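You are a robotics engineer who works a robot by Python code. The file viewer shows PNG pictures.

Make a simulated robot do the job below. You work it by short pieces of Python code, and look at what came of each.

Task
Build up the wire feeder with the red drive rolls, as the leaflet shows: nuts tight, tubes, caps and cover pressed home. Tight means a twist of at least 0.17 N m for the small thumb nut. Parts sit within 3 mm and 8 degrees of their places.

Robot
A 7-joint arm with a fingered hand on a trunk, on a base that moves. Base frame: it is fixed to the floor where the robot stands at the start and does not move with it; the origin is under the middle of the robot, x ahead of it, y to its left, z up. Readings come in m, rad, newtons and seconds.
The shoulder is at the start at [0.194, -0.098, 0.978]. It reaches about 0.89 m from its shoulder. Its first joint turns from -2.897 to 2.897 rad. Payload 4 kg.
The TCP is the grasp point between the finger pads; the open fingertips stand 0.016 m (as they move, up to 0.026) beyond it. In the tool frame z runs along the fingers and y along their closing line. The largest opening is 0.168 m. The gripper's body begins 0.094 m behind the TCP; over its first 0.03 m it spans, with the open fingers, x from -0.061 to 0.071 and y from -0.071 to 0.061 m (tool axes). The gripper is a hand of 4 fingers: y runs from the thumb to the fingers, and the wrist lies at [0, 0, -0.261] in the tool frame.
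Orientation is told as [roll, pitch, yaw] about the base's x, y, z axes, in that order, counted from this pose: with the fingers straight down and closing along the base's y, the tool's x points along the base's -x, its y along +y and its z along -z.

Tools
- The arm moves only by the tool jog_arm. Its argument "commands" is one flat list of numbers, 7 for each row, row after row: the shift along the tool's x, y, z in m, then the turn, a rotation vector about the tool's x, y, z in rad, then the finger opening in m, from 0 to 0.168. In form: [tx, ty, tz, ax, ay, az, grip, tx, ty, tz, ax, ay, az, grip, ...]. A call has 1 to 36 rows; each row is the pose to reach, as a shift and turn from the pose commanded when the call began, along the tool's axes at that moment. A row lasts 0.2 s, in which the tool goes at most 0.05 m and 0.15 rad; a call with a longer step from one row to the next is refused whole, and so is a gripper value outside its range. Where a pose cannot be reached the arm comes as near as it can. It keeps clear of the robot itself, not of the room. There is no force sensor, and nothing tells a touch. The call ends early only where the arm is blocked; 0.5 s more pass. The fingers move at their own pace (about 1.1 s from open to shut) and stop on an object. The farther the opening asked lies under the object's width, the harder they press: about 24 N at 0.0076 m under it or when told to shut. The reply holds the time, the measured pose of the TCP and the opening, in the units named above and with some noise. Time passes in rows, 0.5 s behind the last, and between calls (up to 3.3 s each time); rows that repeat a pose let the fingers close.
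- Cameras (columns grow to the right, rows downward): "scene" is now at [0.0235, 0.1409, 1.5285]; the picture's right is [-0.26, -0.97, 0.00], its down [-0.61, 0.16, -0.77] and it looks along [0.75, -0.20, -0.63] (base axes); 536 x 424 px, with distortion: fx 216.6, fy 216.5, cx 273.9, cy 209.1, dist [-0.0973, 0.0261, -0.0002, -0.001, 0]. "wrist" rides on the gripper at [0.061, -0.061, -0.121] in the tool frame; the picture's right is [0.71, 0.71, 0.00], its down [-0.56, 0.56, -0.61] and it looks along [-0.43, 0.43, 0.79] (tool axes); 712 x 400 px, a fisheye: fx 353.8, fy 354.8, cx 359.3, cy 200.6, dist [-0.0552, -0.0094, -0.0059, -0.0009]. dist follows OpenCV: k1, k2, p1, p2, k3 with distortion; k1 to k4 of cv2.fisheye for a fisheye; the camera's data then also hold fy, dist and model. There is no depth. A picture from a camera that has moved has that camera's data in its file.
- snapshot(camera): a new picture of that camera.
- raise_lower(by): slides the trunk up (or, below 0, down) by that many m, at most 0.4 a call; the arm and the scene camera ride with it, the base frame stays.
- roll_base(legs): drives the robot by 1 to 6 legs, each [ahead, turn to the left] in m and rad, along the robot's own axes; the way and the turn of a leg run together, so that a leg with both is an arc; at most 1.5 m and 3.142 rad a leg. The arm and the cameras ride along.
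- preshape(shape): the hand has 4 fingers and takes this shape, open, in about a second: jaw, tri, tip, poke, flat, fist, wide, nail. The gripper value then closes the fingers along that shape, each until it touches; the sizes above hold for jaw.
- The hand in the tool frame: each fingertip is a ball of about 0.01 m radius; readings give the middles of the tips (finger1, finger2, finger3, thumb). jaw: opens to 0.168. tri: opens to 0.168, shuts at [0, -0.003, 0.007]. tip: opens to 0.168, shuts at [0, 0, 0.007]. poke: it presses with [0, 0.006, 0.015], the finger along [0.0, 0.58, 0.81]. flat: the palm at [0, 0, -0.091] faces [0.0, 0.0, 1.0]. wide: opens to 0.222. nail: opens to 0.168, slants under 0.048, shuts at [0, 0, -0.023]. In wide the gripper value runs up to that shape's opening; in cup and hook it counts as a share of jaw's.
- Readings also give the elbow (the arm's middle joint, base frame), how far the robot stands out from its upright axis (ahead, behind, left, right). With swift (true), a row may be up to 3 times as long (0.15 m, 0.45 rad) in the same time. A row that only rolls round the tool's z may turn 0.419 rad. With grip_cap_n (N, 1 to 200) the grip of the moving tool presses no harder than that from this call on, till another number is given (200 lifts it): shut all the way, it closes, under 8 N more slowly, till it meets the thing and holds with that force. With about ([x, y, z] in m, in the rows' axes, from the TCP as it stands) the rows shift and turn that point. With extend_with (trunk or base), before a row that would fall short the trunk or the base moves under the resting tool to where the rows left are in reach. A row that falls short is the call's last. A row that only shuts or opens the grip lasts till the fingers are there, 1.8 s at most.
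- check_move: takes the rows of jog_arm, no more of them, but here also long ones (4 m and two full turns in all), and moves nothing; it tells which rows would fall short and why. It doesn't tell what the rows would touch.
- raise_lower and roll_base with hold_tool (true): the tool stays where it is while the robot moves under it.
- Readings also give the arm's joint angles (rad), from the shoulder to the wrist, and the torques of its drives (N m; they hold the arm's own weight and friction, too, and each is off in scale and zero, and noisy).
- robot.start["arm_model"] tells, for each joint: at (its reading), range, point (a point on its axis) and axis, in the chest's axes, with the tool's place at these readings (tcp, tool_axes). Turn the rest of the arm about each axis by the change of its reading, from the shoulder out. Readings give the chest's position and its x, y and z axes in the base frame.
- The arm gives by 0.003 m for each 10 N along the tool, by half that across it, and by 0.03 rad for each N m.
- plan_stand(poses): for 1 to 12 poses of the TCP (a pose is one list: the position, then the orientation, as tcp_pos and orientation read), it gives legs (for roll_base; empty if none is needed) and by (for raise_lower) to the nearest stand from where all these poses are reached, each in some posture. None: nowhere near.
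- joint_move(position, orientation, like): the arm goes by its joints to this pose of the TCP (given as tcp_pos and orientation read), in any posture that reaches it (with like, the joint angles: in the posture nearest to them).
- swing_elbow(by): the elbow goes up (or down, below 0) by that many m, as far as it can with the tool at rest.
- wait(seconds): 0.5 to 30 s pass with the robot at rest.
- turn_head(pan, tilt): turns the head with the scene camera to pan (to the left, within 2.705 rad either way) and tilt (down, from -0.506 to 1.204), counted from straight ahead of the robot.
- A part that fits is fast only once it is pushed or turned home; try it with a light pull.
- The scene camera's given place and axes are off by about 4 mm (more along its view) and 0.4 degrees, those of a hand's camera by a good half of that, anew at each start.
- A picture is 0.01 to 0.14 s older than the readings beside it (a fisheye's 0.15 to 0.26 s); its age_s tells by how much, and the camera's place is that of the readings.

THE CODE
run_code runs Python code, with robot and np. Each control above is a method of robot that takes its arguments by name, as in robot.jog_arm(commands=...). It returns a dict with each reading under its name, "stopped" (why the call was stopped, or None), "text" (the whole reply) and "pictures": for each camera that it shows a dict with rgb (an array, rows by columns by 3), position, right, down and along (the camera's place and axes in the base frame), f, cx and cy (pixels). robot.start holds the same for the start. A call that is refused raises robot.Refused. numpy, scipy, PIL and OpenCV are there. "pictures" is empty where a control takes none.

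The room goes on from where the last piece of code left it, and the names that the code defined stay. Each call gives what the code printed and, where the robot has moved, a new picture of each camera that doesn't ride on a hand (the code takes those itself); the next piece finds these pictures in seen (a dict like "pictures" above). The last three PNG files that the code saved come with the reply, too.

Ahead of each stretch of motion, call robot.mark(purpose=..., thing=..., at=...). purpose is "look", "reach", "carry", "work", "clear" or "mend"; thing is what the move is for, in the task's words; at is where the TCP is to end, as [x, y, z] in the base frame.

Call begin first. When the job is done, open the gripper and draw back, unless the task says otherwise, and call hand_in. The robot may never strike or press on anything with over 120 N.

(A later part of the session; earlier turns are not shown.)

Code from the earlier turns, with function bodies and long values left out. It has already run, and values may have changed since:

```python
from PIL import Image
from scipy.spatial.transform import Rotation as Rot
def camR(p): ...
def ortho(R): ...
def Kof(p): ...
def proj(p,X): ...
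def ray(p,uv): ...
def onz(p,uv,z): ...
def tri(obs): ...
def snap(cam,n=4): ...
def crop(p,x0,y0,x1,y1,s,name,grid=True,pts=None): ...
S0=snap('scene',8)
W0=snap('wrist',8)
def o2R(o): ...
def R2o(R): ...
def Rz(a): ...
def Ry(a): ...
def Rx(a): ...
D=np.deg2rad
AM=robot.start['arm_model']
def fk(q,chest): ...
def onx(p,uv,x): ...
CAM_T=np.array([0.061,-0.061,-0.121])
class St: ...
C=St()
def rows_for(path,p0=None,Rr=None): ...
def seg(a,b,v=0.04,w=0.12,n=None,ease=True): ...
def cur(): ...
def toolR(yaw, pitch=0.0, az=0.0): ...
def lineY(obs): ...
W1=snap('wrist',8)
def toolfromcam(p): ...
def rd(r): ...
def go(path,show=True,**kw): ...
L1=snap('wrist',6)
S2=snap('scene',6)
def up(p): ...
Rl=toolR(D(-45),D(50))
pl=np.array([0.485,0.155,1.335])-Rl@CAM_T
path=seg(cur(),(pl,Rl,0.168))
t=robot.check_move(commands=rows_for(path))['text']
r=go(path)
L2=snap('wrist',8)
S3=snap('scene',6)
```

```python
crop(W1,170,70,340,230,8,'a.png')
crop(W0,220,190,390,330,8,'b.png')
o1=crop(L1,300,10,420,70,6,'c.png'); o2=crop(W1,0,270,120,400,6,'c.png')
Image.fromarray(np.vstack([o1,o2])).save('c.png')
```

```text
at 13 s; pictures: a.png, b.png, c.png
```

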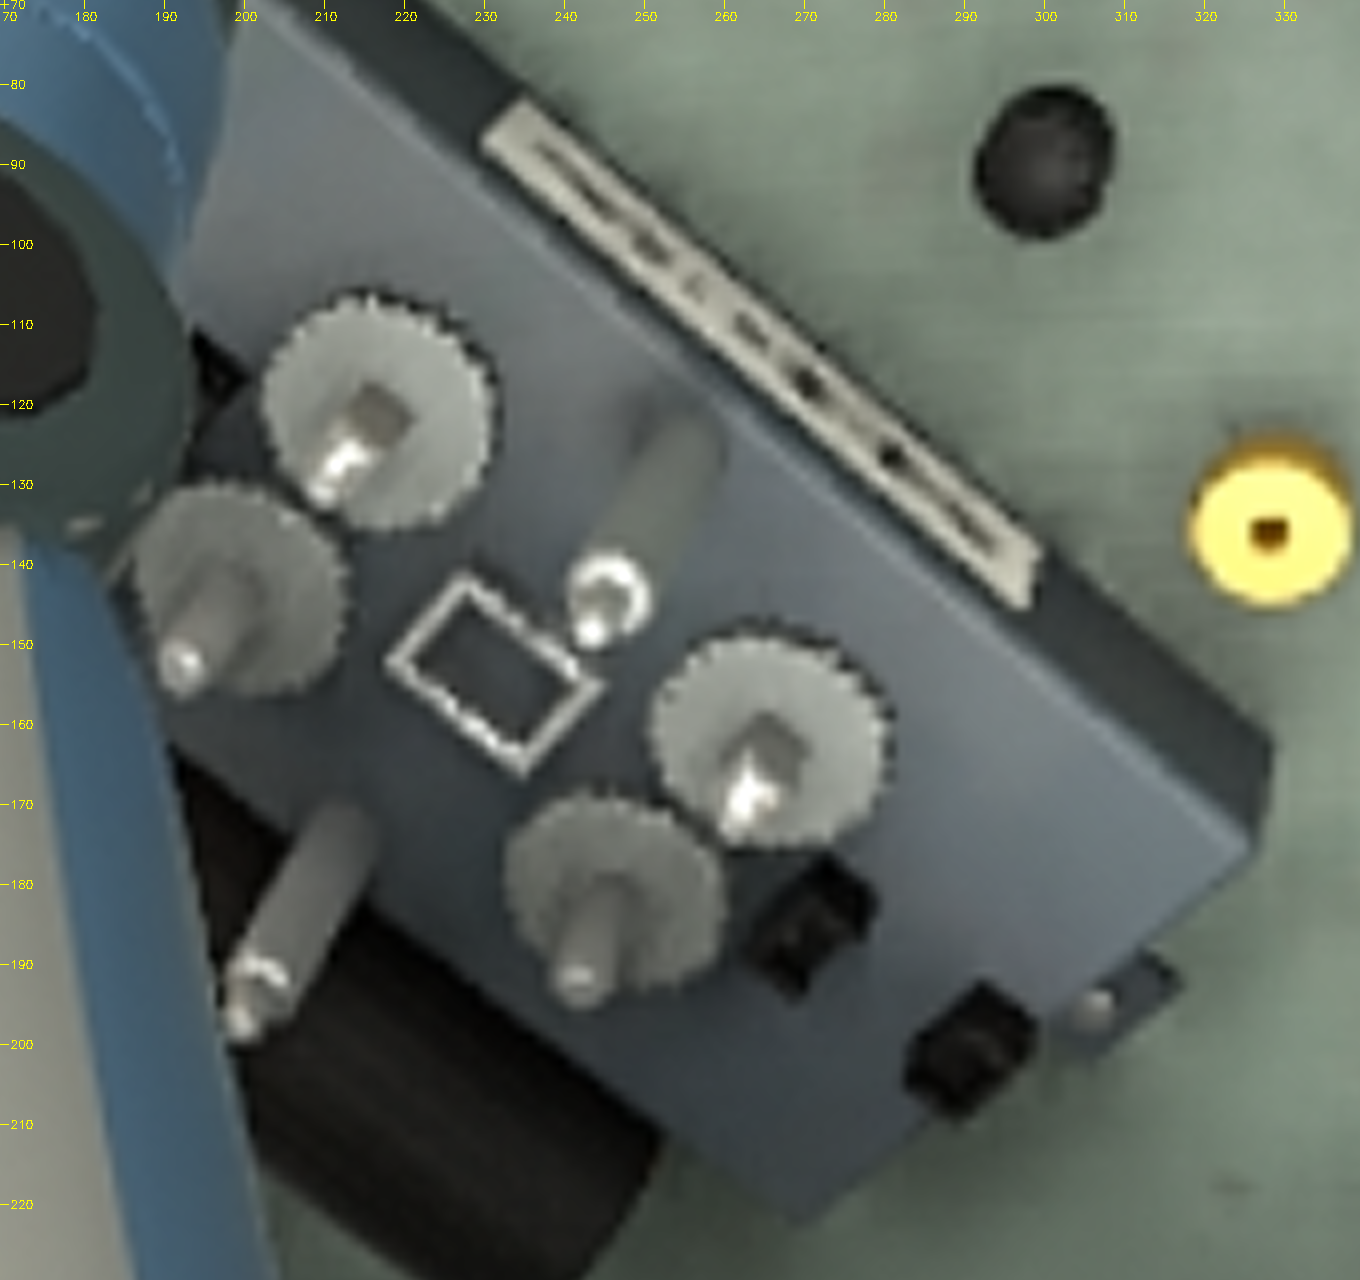

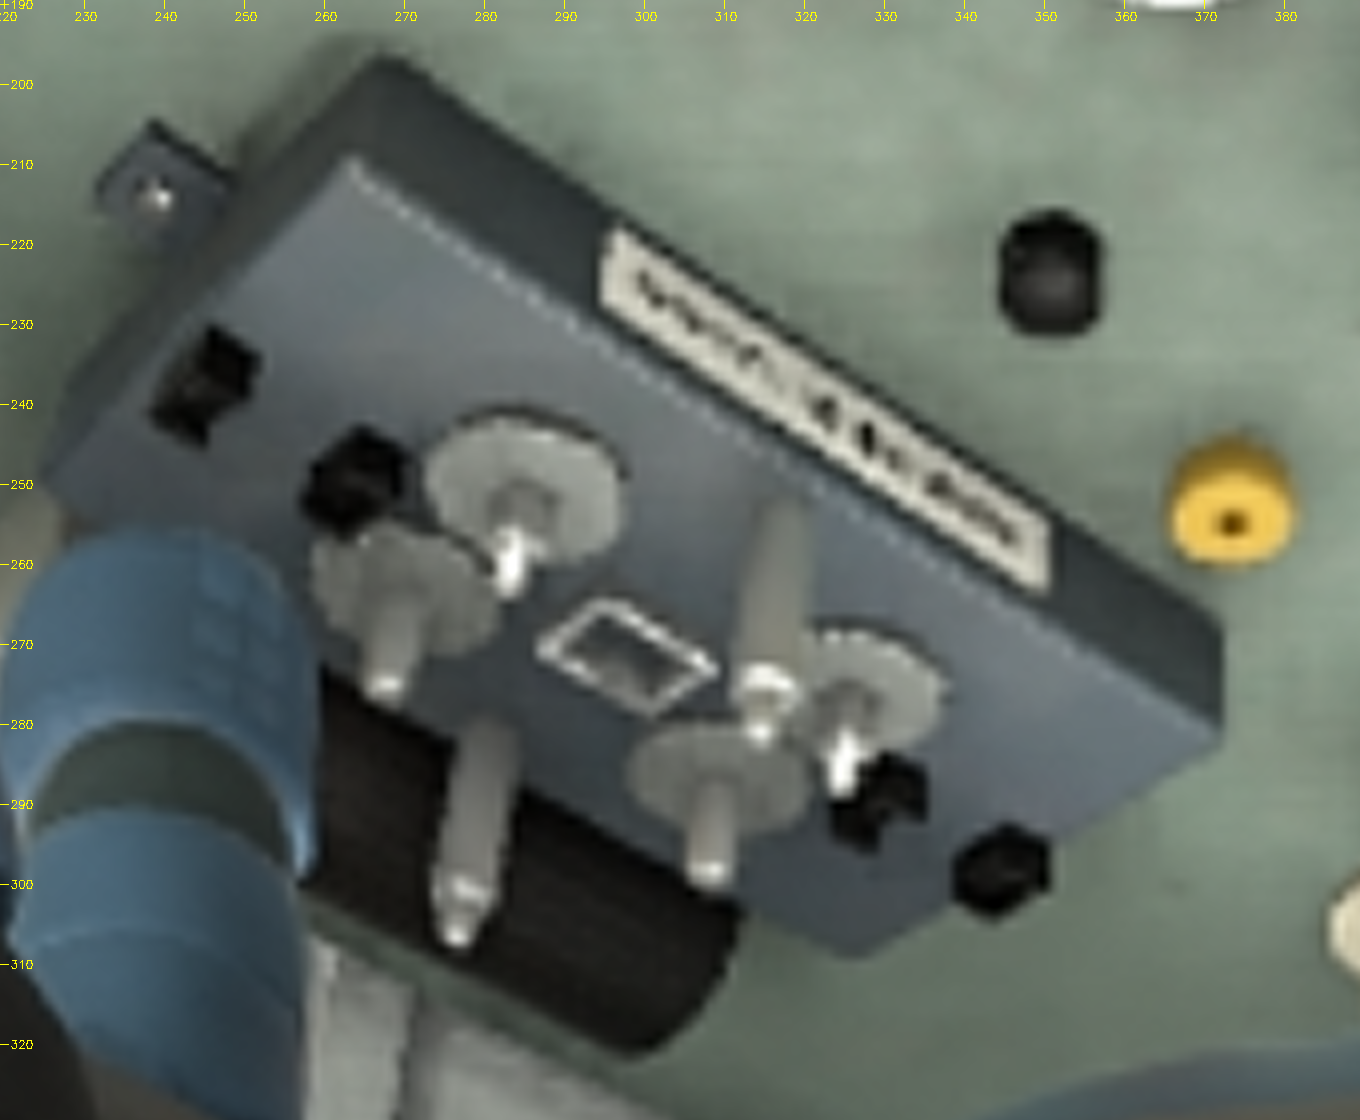

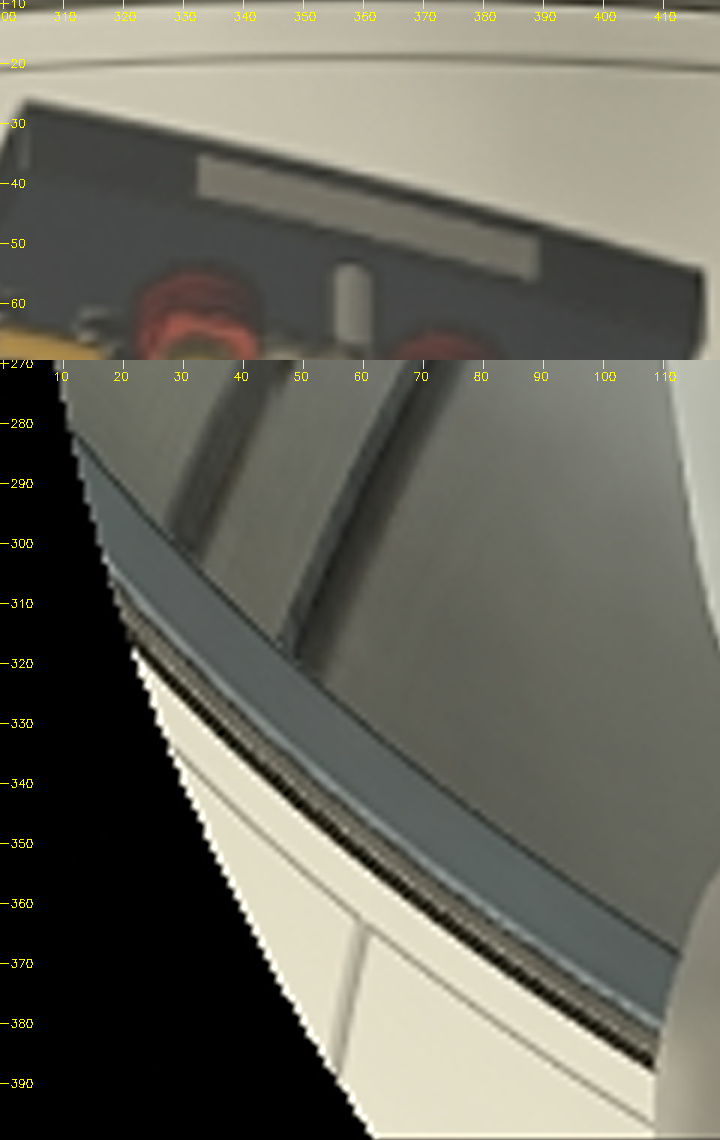

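```python
pairs={'fl_top':((372,281.5),(326,175)),'fl_bot':((372,267),(328.5,162)),'bl_top':((326.5,309.5),(269.5,223)),
'gearFR':((285,251),(216.7,121)),'gearFL':((325,277.7),(265.3,162.3)),'gearBR':((270,263),(199.5,143)),'gearBL':((309.3,286.7),(246.3,181)),
'shaftR':((283,262.5),(210,131)),'shaftL':((324.6,287),(261.3,172.3)),'pinR':((267.7,275.5),(191.8,153.3)),'pinL':((308,298.8),(241.8,192)),
'postF':((314.5,281),(243.2,148.5)),'postB':((276.5,306.3),(199.6,197.8)),'postFsh':((315.3,276),(245.5,143.7)),'postBsh':((277.5,302),(201.8,193.2)),
'sock1':((295.5,264),(227.3,140.8)),'sock2':((309.5,273),(245,155)),'sock3':((301,279),(235,166.7)),'sock4':((286.3,270.5),(217.3,152)),
'nut1':((373.4,254.8),(328.1,136)),'nut2':((414.3,251.2),(381.5,133)),'red2':((452,240.5),(431,121)),'blue2':((409,203.8),(372.5,58)),'white2':((366.2,178),(319,19.3)),
'cap2':((350.7,225),(300,90.5)),'cap1':((304.5,178.5),(246,25)),'clipL2':((344.7,299),(290.5,201.5)),'clipL1':((329.5,290),(270.5,186))}
PT={}
for k,(a,b) in pairs.items():
    X,e=tri([(W0,a),(W1,b)]); PT[k]=X; print(k,X.round(4),np.round(e,4))
print('low edge',lineY([(S0,(90,197)),(S0,(120,192.5)),(S0,(180,184)),(W0,(30,328)),(W0,(65,358.5)),(W0,(107,388.5)),(W1,(12,281)),(W1,(50,321.5)),(W1,(112,368))]))
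print('top edge',lineY([(W0,(32,340)),(W0,(55,362)),(W0,(100,394)),(W1,(20,306)),(W1,(60,345)),(W1,(108,380)),(L1,(360,6))]))
```

```text
fl_top [0.6133 0.4214 0.8557] [0.0003 0.0003]
fl_bot [0.6138 0.423  0.823 ] [0.0004 0.0004]
bl_top [0.7277 0.4228 0.8563] [0.001 0.001]
gearFR [0.651  0.2762 0.8615] [0.0003 0.0003]
gearFL [0.6489 0.3538 0.8664] [0.0005 0.0005]
gearBR [0.6928 0.2767 0.8598] [0.0001 0.0001]
gearBL [0.6917 0.3553 0.861 ] [0.0003 0.0003]
shaftR [0.6526 0.2773 0.8829] [0.0001 0.0001]
shaftL [0.6511 0.3554 0.8834] [0.0003 0.0003]
pinR [0.691  0.2765 0.8866] [0.0004 0.0004]
pinL [0.6899 0.3547 0.8869] [0.0001 0.0001]
postF [0.6246 0.3163 0.9093] [0.0002 0.0002]
postB [0.7187 0.3164 0.9093] [0.0003 0.0003]
postFsh [0.6233 0.3158 0.9012] [0.0002 0.0002]
postBsh [0.7172 0.3159 0.9019] [0.0004 0.0004]
sock1 [0.659  0.302  0.8659] [0.0005 0.0005]
sock2 [0.6586 0.3298 0.8663] [0.0001 0.0001]
sock3 [0.6826 0.3311 0.8644] [0.0004 0.0004]
sock4 [0.6815 0.3015 0.8658] [0.0002 0.0002]
nut1 [0.5806 0.3907 0.8384] [0.0003 0.0003]
nut2 [0.531  0.4312 0.8377] [0.0003 0.0003]
red2 [0.4764 0.4596 0.8343] [0.0002 0.0002]
blue2 [0.4776 0.3545 0.8351] [0.0001 0.0001]
white2 [0.4891 0.2818 0.8354] [0.0003 0.0003]
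cap2 [0.5657 0.3275 0.8302] [0.0001 0.0001]
cap1 [0.5498 0.226  0.8311] [0.0001 0.0001]
clipL2 [0.6703 0.4146 0.8654] [0.0006 0.0006]
clipL1 [0.6718 0.3817 0.8637] [0.0007 0.0007]
low edge (array([0.663, 1.158]), array([ 0.0005,  0.0004, -0.0009, -0.0001, -0.0006,  0.0002, -0.0002,
        0.0004,  0.0003]))
top edge (array([0.6728, 1.1668]), array([-0.0002,  0.001 ,  0.0004, -0.0009, -0.0004, -0.0001,  0.0002]))
at 13 s; pictures: none, as the robot has not moved
```

```python
def circ(c,a,r,n=60):
    a=np.array(a,float); a/=np.linalg.norm(a); u=np.cross(a,[0.3,0.5,0.8]); u/=np.linalg.norm(u); v=np.cross(a,u)
    t=np.linspace(0,2*np.pi,n,endpoint=False); return np.array(c)+r*(np.outer(np.cos(t),u)+np.outer(np.sin(t),v))
def fkr(r):
    ch=np.array(r['chest position']); A=ortho(np.array(r['chest axes']).T)
    p,R,pts,axs=fk(r['joint angles'],np.zeros(3))
    return A@p+ch,A@R,pts@A.T+ch,axs@A.T
def wristpts(r,r6=0.033,l6=(-0.035,0.035),r5=0.033,l5=(-0.035,0.035)):
    p,R,pts,axs=fkr(r)
    return np.vstack([circ(pts[5]+axs[5]*l,axs[5],r6) for l in l6]+[circ(pts[4]+axs[4]*l,axs[4],r5) for l in l5]+[circ(pts[6],axs[6],0.03)])
print(fkr(C.last)[0],C.last['tcp_pos'])
crop(S0,170,120,300,250,7,'a.png',pts=proj(S0,wristpts(robot.start)))
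crop(S3,280,20,430,170,6,'b.png',pts=proj(S3,wristpts(C.last)))
```

```text
[0.63455813 0.15490728 1.32306668] [0.6349, 0.1551, 1.3211]
at 13 s; pictures: a.png, b.png
```

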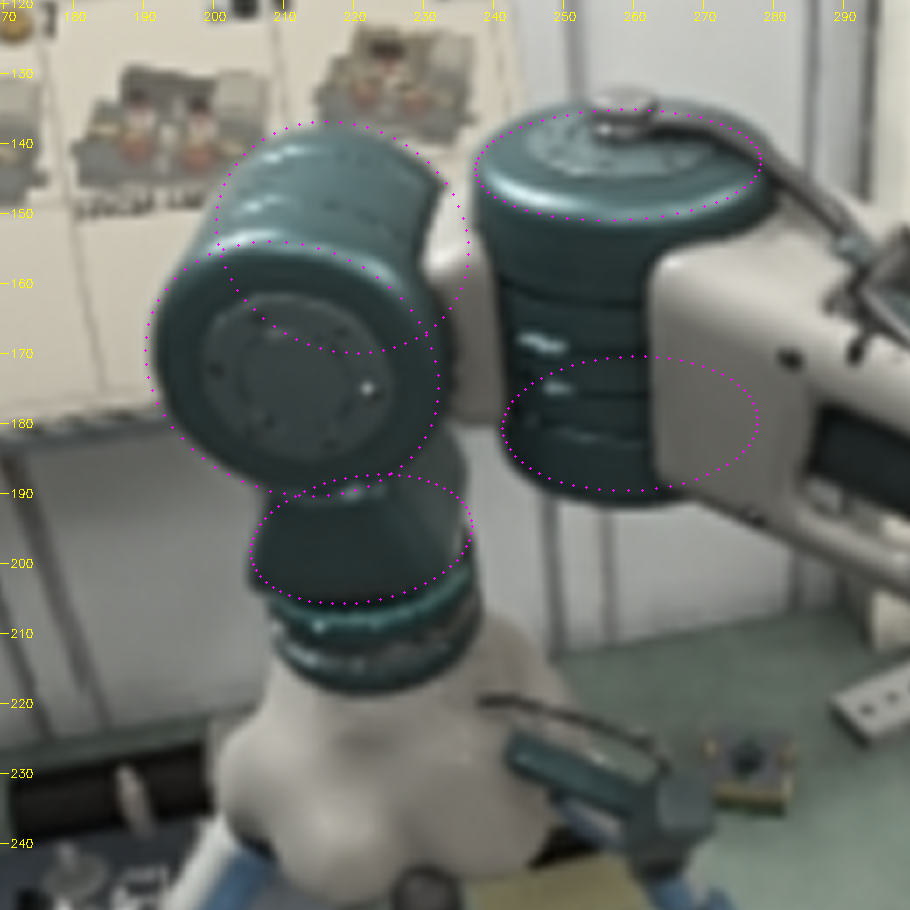

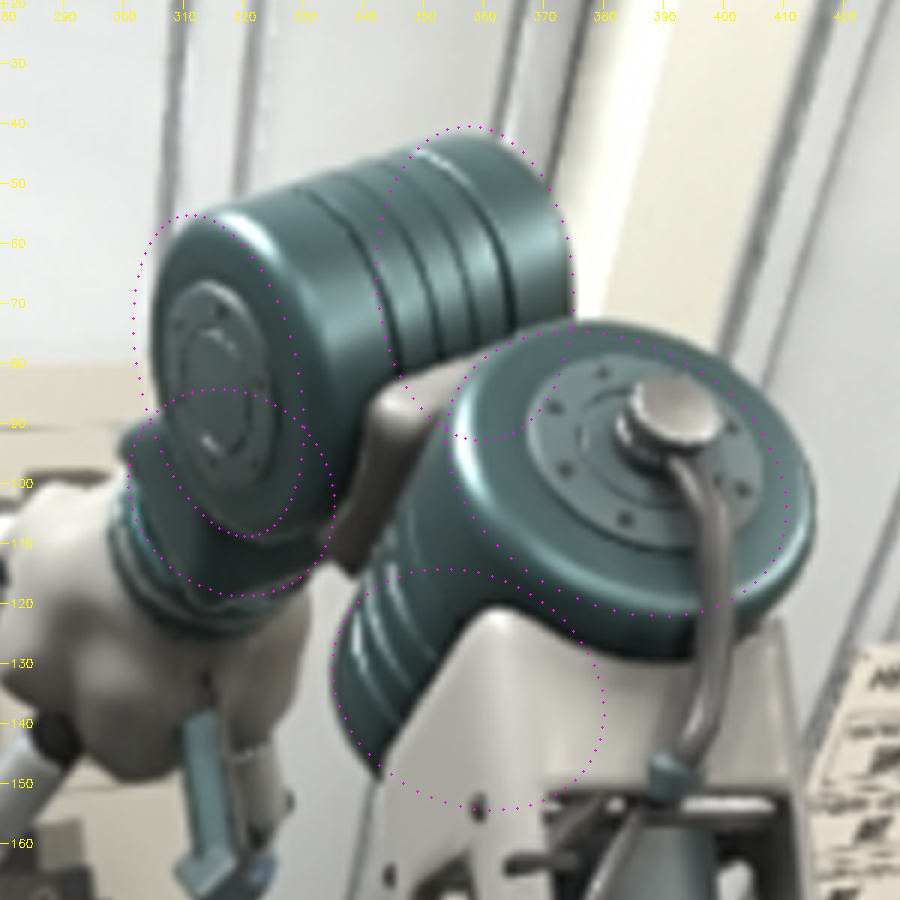

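```python
from scipy.interpolate import PchipInterpolator, CubicSpline
from scipy.spatial.transform import RotationSpline, Slerp
def smooth(wps,v=0.042,w=0.13,ease=True,nmin=2):
    # wps: list of (p,R,g), first is the start; rounded polyline, eased at both ends
    P=np.array([x[0] for x in wps]); G=np.array([x[2] for x in wps]); Rs=Rot.from_matrix([x[1] for x in wps])
    d=[max(np.linalg.norm(P[i+1]-P[i])/v,(Rs[i].inv()*Rs[i+1]).magnitude()/w,1e-3) for i in range(len(wps)-1)]
    s=np.r_[0,np.cumsum(d)]
    fp=PchipInterpolator(s,P); sl=Slerp(s,Rs)
    ss=np.linspace(0,s[-1],600); pp=fp(ss); rr=sl(ss)
    cost=np.maximum(np.linalg.norm(np.diff(pp,axis=0),axis=1)/v,(rr[:-1].inv()*rr[1:]).magnitude()/w)+1e-9
    cs=np.r_[0,np.cumsum(cost)]; T=cs[-1]
    n=max(nmin,int(np.ceil(T+(1.0 if ease else 0))))
    wt=np.ones(n)
    if ease and n>=3: wt[0]=0.55; wt[-1]=0.45
    u=np.cumsum(wt)/wt.sum()*T
    sq=np.clip(np.interp(u,cs,ss),0,s[-1]); sq[-1]=s[-1]
    return [(fp(x),sl(x).as_matrix(),float(np.interp(x,s,G))) for x in sq]
SHX=0.664; ZB=0.82
def dist_shelf(X):
    X=np.atleast_2d(X)
    dx=np.maximum(SHX-X[:,0],0); dz=np.maximum(np.maximum(1.158-X[:,2],X[:,2]-1.17),0); dy=np.maximum(0.0-X[:,1],0)
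    d1=np.sqrt(dx**2+dz**2+dy**2)
    a=np.array([SHX+0.004,1.17]); b=np.array([0.83,1.44]); q=X[:,[0,2]]-a; t=np.clip(q@(b-a)/((b-a)@(b-a)),0,1)
    d2=np.hypot(np.linalg.norm(q-np.outer(t,b-a),axis=1),dy)
    return np.minimum(d1,d2)
def handsph(g,shape='tip'):
    S=[]
    r=g/2+0.01
    for dvec,rad,zt in (((0,1),r,0.007),((0,-1),r,0.007),((1,0),0.124 if shape=='tip' else r,-0.014 if shape=='tip' else 0.007),((-1,0),0.124 if shape=='tip' else r,-0.014 if shape=='tip' else 0.007)):
        for s in np.linspace(0,1,6):
            rr=rad+(0.04-rad)*s; S.append([dvec[0]*rr,dvec[1]*rr,zt+(-0.1-zt)*s,0.011+0.006*s])
    S+=[[0,0,-0.13,0.06],[0.061,-0.061,-0.125,0.025],[0,0,-0.19,0.035],[0,0,-0.225,0.035],[0,0,-0.261,0.045]]
    return np.array(S)
def clear(path,shape='tip'):
    out=[]
    for p,R,g in path:
        S=handsph(g,shape); X=p+S[:,:3]@R.T
        out.append((dist_shelf(X)-S[:,3]).min())
    return np.round(out,3)
Rh=toolR(D(0),D(10)); ph=np.array([0.49,0.215,0.905])
path=smooth([cur(),(np.array([0.50,0.18,1.19]),toolR(D(-32),D(36)),0.13),(ph,Rh,0.07)])
print(len(path),clear(path))
t=robot.check_move(commands=rows_for(path))['text']; print(t)
assert 'every row' in t and clear(path).min()>0.025
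robot.mark(purpose='reach',thing='red drive roll',at=list(ph))
r=robot.preshape(shape='tip'); print(r['fingertips'],r['width'])
r=go(path); print(r['fingertips'])
W2=snap('wrist',8); S4=snap('scene',4)
crop(W2,0,0,712,400,2,'a.png')
crop(S4,200,150,400,340,6,'b.png')
```

```text
13 [0.09  0.106 0.119 0.127 0.122 0.093 0.067 0.06  0.077 0.11  0.146 0.167
 0.173]
would fall short: row 10, 11, 12, 13 (row 10: joint 4 at its end (1 is at the shoulder); short by 0.02 m and 0.052 rad; another posture of the arm reaches the last pose; with extend_with the robot looks for a place from which the rows are in reach)
fingertips at the last pose, as now bent (base frame): [[0.399, 0.215, 0.882], [0.491, 0.308, 0.898], [0.582, 0.215, 0.914], [0.491, 0.122, 0.898]]
Traceback (most recent call last):
  File "code17", line 45, in <module>
    assert 'every row' in t and clear(path).min()>0.025
           ^^^^^^^^^^^^^^^^^^^^^^^^^^^^^^^^^^^^^^^^^^^^
AssertionError
at 13 s; pictures: scene
```

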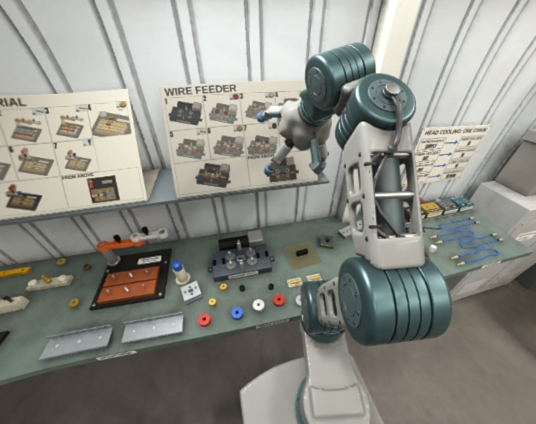

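```python
from scipy.optimize import least_squares
QL=np.array(AM['range'])
def ik(p,R,q1,q0,chest=None,A=None):
    r=C.last
    chest=np.array(r['chest position']) if chest is None else chest
    A=ortho(np.array(r['chest axes']).T) if A is None else A
    def f(x):
        pp,RR,_,_=fk(np.r_[q1,x],np.zeros(3))
        return np.r_[A@pp+chest-p,0.3*Rot.from_matrix(A@RR@R.T).as_rotvec()]
    s=least_squares(f,np.clip(q0[1:],QL[1:,0]+1e-3,QL[1:,1]-1e-3),bounds=(QL[1:,0],QL[1:,1]))
    return np.r_[q1,s.x],np.linalg.norm(s.fun)
for q1 in (0.3,0.6,1.0,1.4,1.8):
    q,e=ik(ph,Rh,q1,np.array([0,-1.2,0.2,2,0,1,0])); print(q.round(2),round(e,4))
for mid in [(0.50,0.25,1.19),(0.50,0.32,1.19),(0.52,0.28,1.19)]:
    path=smooth([cur(),(np.array(mid),toolR(D(-32),D(36)),0.13),(ph,Rh,0.07)])
    print(mid,len(path),clear(path).min(),robot.check_move(commands=rows_for(path))['text'].split('\n')[0])
path=smooth([cur(),(np.array((0.52,0.18,1.19)),toolR(D(-25),D(22)),0.13),(ph,Rh,0.07)])
print(len(path),clear(path).min(),robot.check_move(commands=rows_for(path))['text'].split('\n')[0])
```

```text
[ 0.3  -0.99 -0.39  2.57  0.17  0.91 -0.97] 0.041
[ 0.6  -1.42 -0.31  2.57  0.18  0.78 -0.84] 0.0104
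[ 1.   -1.81 -0.09  2.38  0.18  0.73 -0.84] 0.0
[ 1.4  -2.12  0.13  2.12  0.16  0.75 -0.93] 0.0
[ 1.8  -2.36  0.3   1.89  0.11  0.8  -1.06] 0.0078
(0.5, 0.25, 1.19) 14 0.061 would fall short: row 11, 12, 13, 14 (row 11: joint 4 at its end (1 is at the shoulder); short by 0.025 m and 0.052 rad; another posture of the arm reaches the last pose; with extend_with the robot looks for a place from which the rows are in reach)
(0.5, 0.32, 1.19) 15 0.061 would fall short: row 10, 11, 12 (row 10: the arm would meet the robot's body; short by 0.023 m and 0.052 rad; another posture of the arm reaches the last pose; with extend_with the robot looks for a place from which the rows are in reach)
(0.52, 0.28, 1.19) 14 0.052 every row is in reach
13 0.039 would fall short: row 9 (row 9: the arm would meet the robot's body; short by 0.028 m and 0.052 rad; another posture of the arm reaches the last pose; with extend_with the robot looks for a place from which the rows are in reach)
at 13 s; pictures: scene
```

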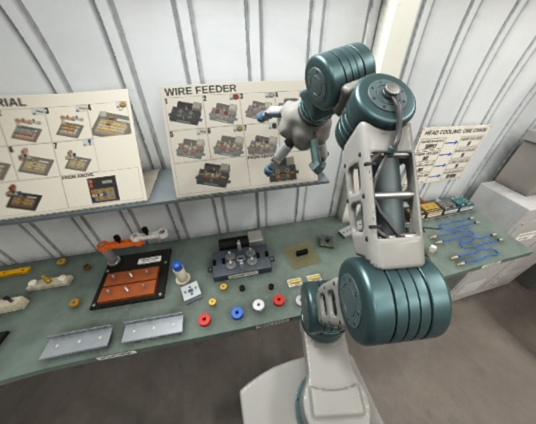

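```python
path=smooth([cur(),(np.array((0.52,0.28,1.19)),toolR(D(-32),D(36)),0.13),(ph,Rh,0.07)])
robot.mark(purpose='reach',thing='red drive roll',at=list(ph))
r=robot.preshape(shape='tip'); print(r['fingertips'],r['width'])
t=robot.check_move(commands=rows_for(path))['text']; print(t)
assert 'every row' in t and clear(path).min()>0.025
r=go(path); print(r['fingertips'])
W2=snap('wrist',8); S4=snap('scene',4)
crop(W2,0,0,712,400,2,'a.png')
crop(S4,200,150,400,340,6,'b.png')
```

```text
[[0.1219, -0.0002, -0.0106], [0.0, 0.0933, 0.0067], [-0.1228, 0.0002, -0.0107], [-0.0001, -0.0933, 0.0072]] 0.1681
would fall short: row 10, 11, 12, 13, 14 (row 10: the arm would meet the robot's body; short by 0.007 m and 0.017 rad; another posture of the arm reaches the last pose; with extend_with the robot looks for a place from which the rows are in reach)
fingertips at the last pose, as now bent (base frame): [[0.368, 0.215, 0.895], [0.491, 0.308, 0.898], [0.608, 0.215, 0.937], [0.491, 0.122, 0.898]]
Traceback (most recent call last):
  File "code19", line 6, in <module>
    assert 'every row' in t and clear(path).min()>0.025
           ^^^^^^^^^^^^^^^^^^^^^^^^^^^^^^^^^^^^^^^^^^^^
AssertionError
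at 14 s; pictures: scene
```

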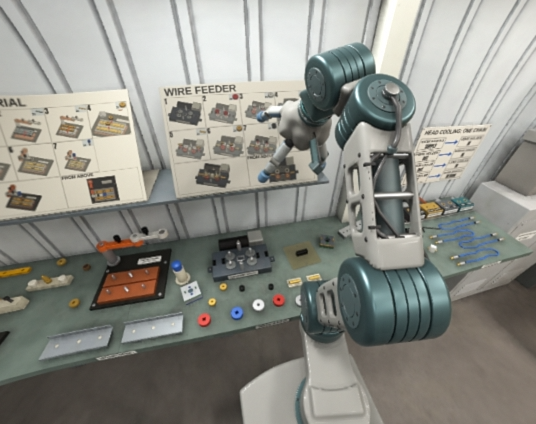

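```python
print(onz(S2,[(428,247),(436,250)],0.833), onz(S2,[(430.5,243.5),(433,243.5),(436.8,246.5),(435.5,248.3),(430.5,246.3)],0.85))
print(onz(S2,[(431.5,252.5)],0.82))
crop(S2,415,232,450,262,30,'a.png')
crop(S0,340,220,400,270,15,'b.png')
print(robot.plan_stand(poses=[[0.553,-0.485,0.85]+list(R2o(toolR(D(-60),D(12),D(-60))))])['text'])
for mid,R_,g_ in [((0.54,0.30,1.21),toolR(D(-32),D(30)),0.1),((0.54,0.36,1.21),toolR(D(-32),D(30)),0.1),((0.53,0.33,1.19),toolR(D(-45),D(30)),0.1),((0.53,0.05,1.19),toolR(D(-45),D(30)),0.1)]:
    path=smooth([cur(),(np.array(mid),R_,g_),(ph,Rh,0.07)])
    print(mid,len(path),clear(path).min(),robot.check_move(commands=rows_for(path))['text'].split('\n')[0])
```

```text
[[ 0.56262681 -0.47329638  0.833     ]
 [ 0.53942772 -0.49646048  0.833     ]] [[ 0.56610316 -0.48044461  0.85      ]
 [ 0.5633411  -0.4917683   0.85      ]
 [ 0.54479505 -0.4955421   0.85      ]
 [ 0.53781009 -0.48187008  0.85      ]
 [ 0.5526574  -0.4682607   0.85      ]]
[[ 0.54035093 -0.48017169  0.82      ]]
legs: [[0.0, -1.571], [0.15, 0.0], [0.0, 1.571]]
by: 0.0
(0.54, 0.3, 1.21) 14 0.038 every row is in reach
(0.54, 0.36, 1.21) 16 0.038 every row is in reach
(0.53, 0.33, 1.19) 15 0.049 every row is in reach
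(0.53, 0.05, 1.19) 15 0.05 every row is in reach
at 14 s; pictures: scene, a.png, b.png
```

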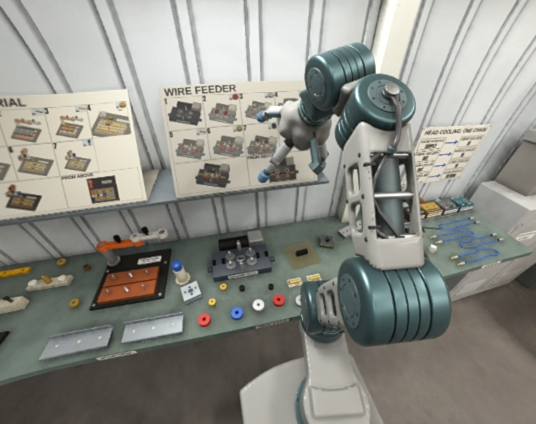

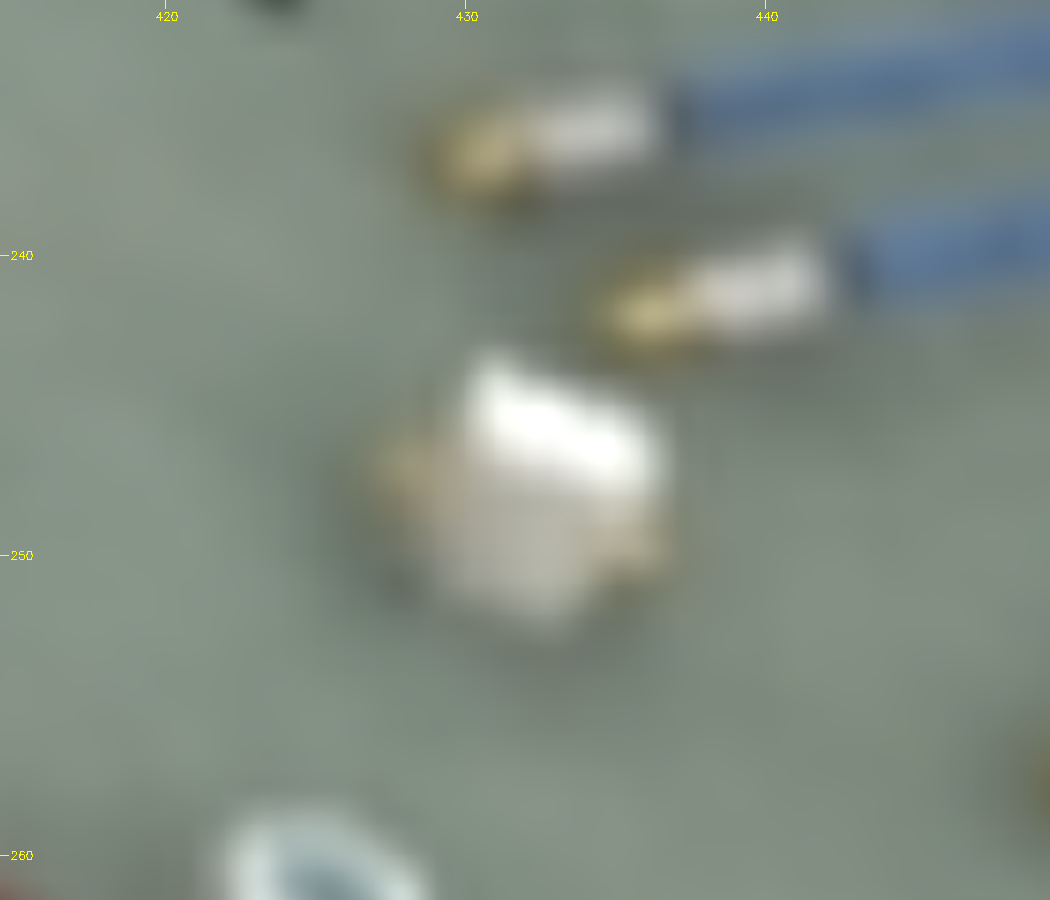

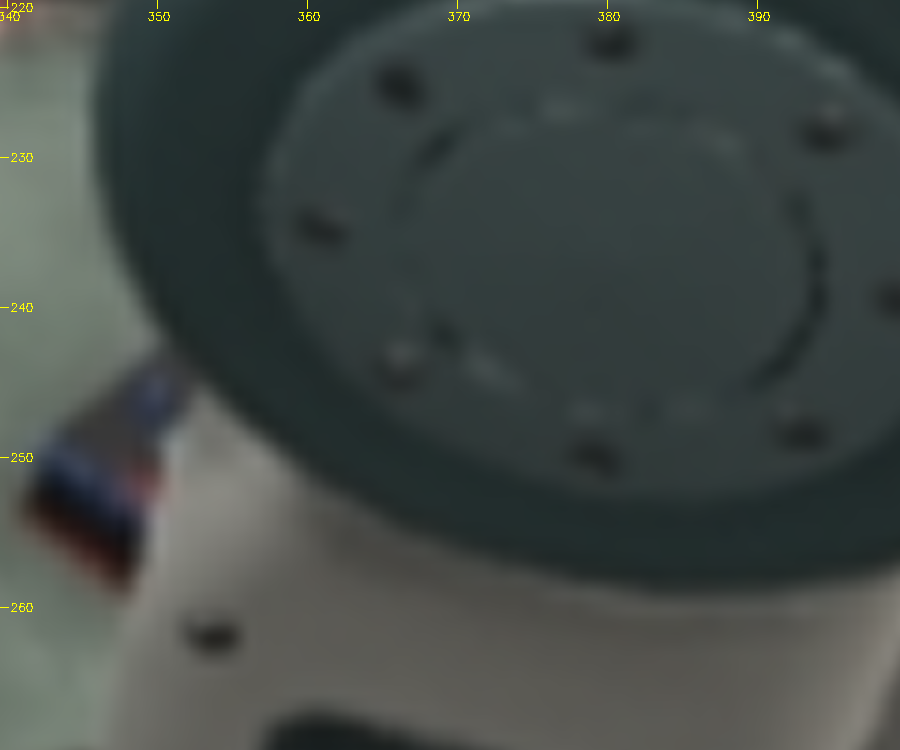

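```python
best=None
for y in (0.15,0.12,0.09,0.05):
    path=smooth([cur(),(np.array((0.53,y,1.19)),toolR(D(-45),D(30)),0.1),(ph,Rh,0.07)])
    t=robot.check_move(commands=rows_for(path))['text'].split('\n')[0]
    print(y,len(path),clear(path).min(),t)
    if 'every row' in t: best=path; break
robot.mark(purpose='reach',thing='red drive roll',at=list(ph))
r=go(best); print(r['fingertips'])
W2=snap('wrist',8); S4=snap('scene',4)
crop(W2,0,0,712,400,2,'a.png')
crop(S4,200,150,400,340,6,'b.png')
```

```text
0.15 13 0.05 would fall short: row 10, 11, 12, 13 (row 10: the arm would meet the robot's body; short by 0.037 m and 0.105 rad; another posture of the arm reaches the last pose; with extend_with the robot looks for a place from which the rows are in reach)
0.12 13 0.05 would fall short: row 10, 11, 12, 13 (row 10: the arm would meet the robot's body; short by 0.04 m and 0.105 rad; another posture of the arm reaches the last pose; with extend_with the robot looks for a place from which the rows are in reach)
0.09 14 0.051 would fall short: row 10, 11, 12, 13, 14 (row 10: the arm would meet the robot's body; short by 0.029 m and 0.07 rad; another posture of the arm reaches the last pose; with extend_with the robot looks for a place from which the rows are in reach)
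0.05 15 0.05 every row is in reach
t 19.4 tcp [0.4896 0.2148 0.9054] err mm [-0.4 -0.2  0.4] rot err deg [ 0.11 -0.08  0.08] w 0.0701 
 q [0.929, -1.747, -0.133, 2.417, 0.176, 0.735, -0.836] tau [-0.21, -0.44, -5.64, -6.02, 0.34, -0.04, 0.08] trunk [-0.541, 0.049]
[[0.1243, -0.0003, -0.0132], [0.0007, 0.044, 0.0074], [-0.1239, 0.0001, -0.0127], [0.0, -0.0449, 0.0064]]
at 19 s; pictures: scene, a.png, b.png
```

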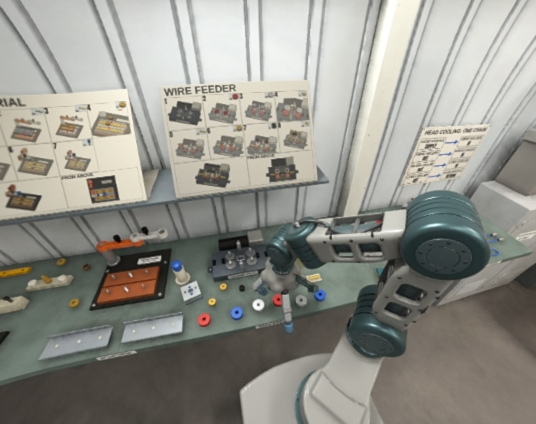

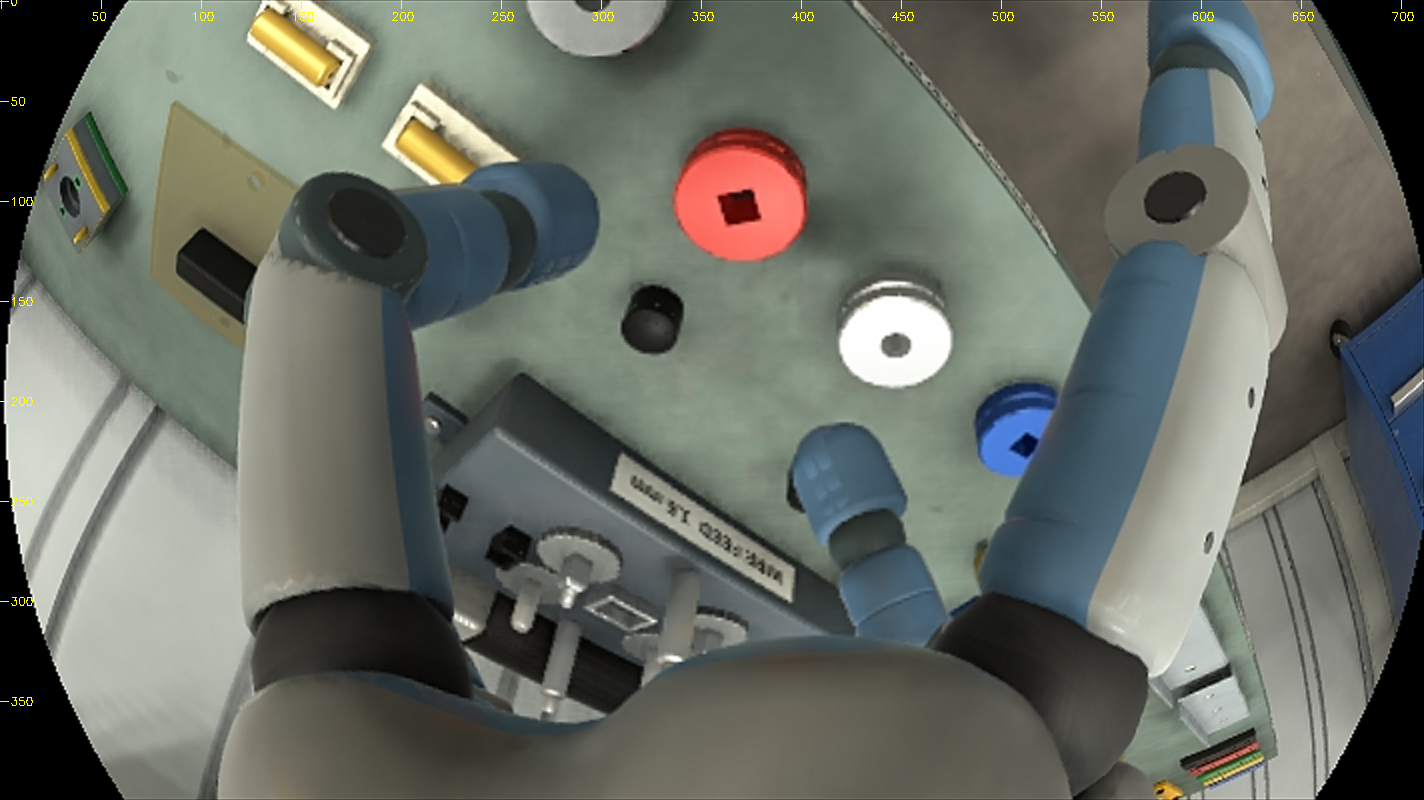

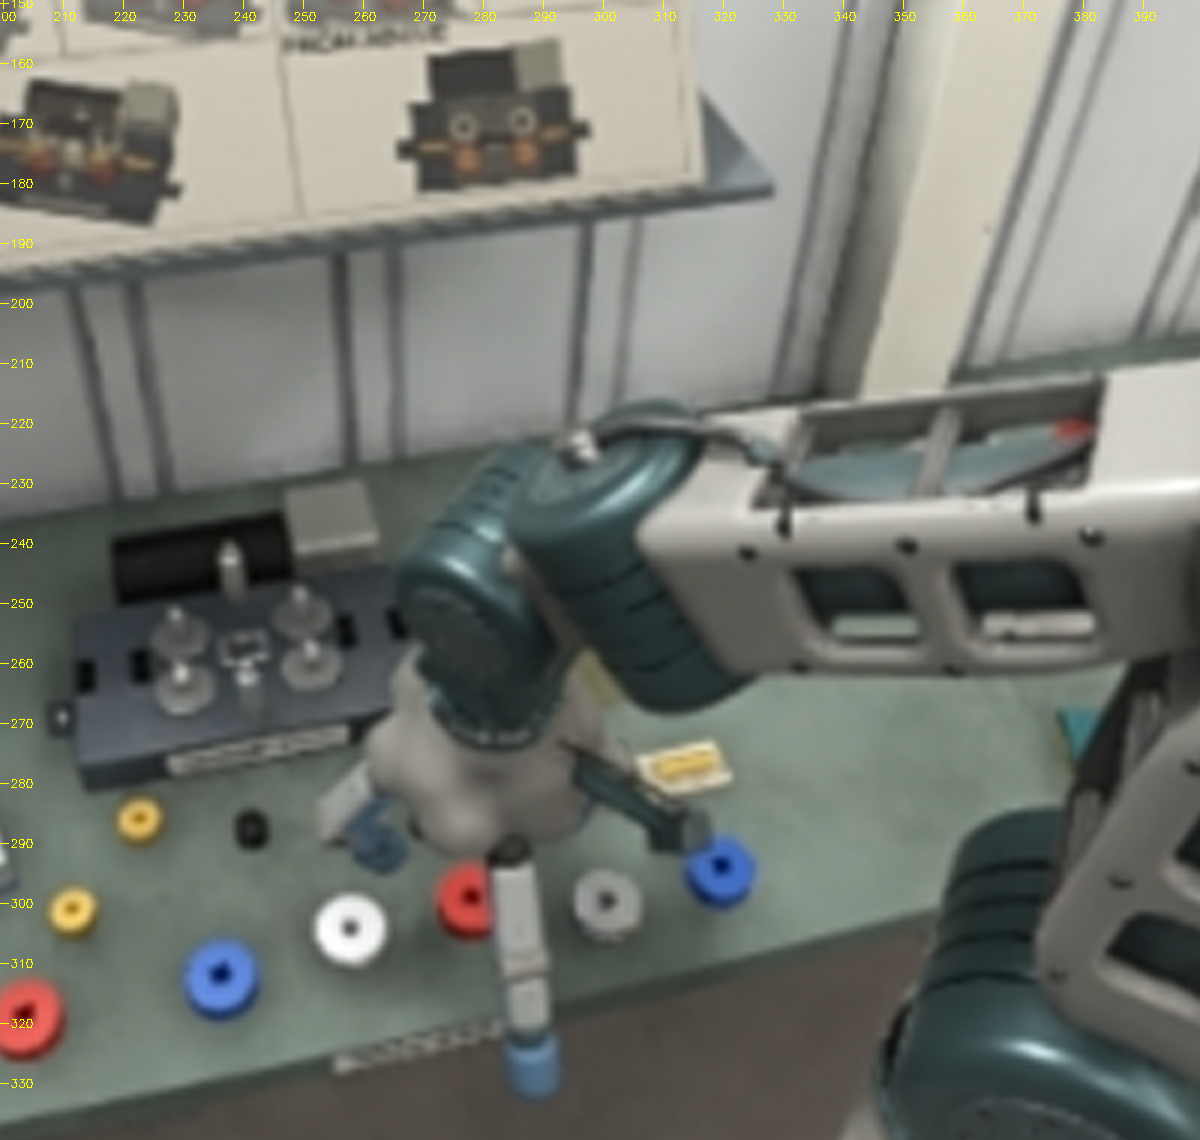

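```python
crop(W2,300,50,490,205,8,'a.png')
crop(W2,210,215,410,365,7.5,'b.png')
crop(W2,110,0,290,130,8,'c.png')
```

```text
at 19 s; pictures: a.png, b.png, c.png
```

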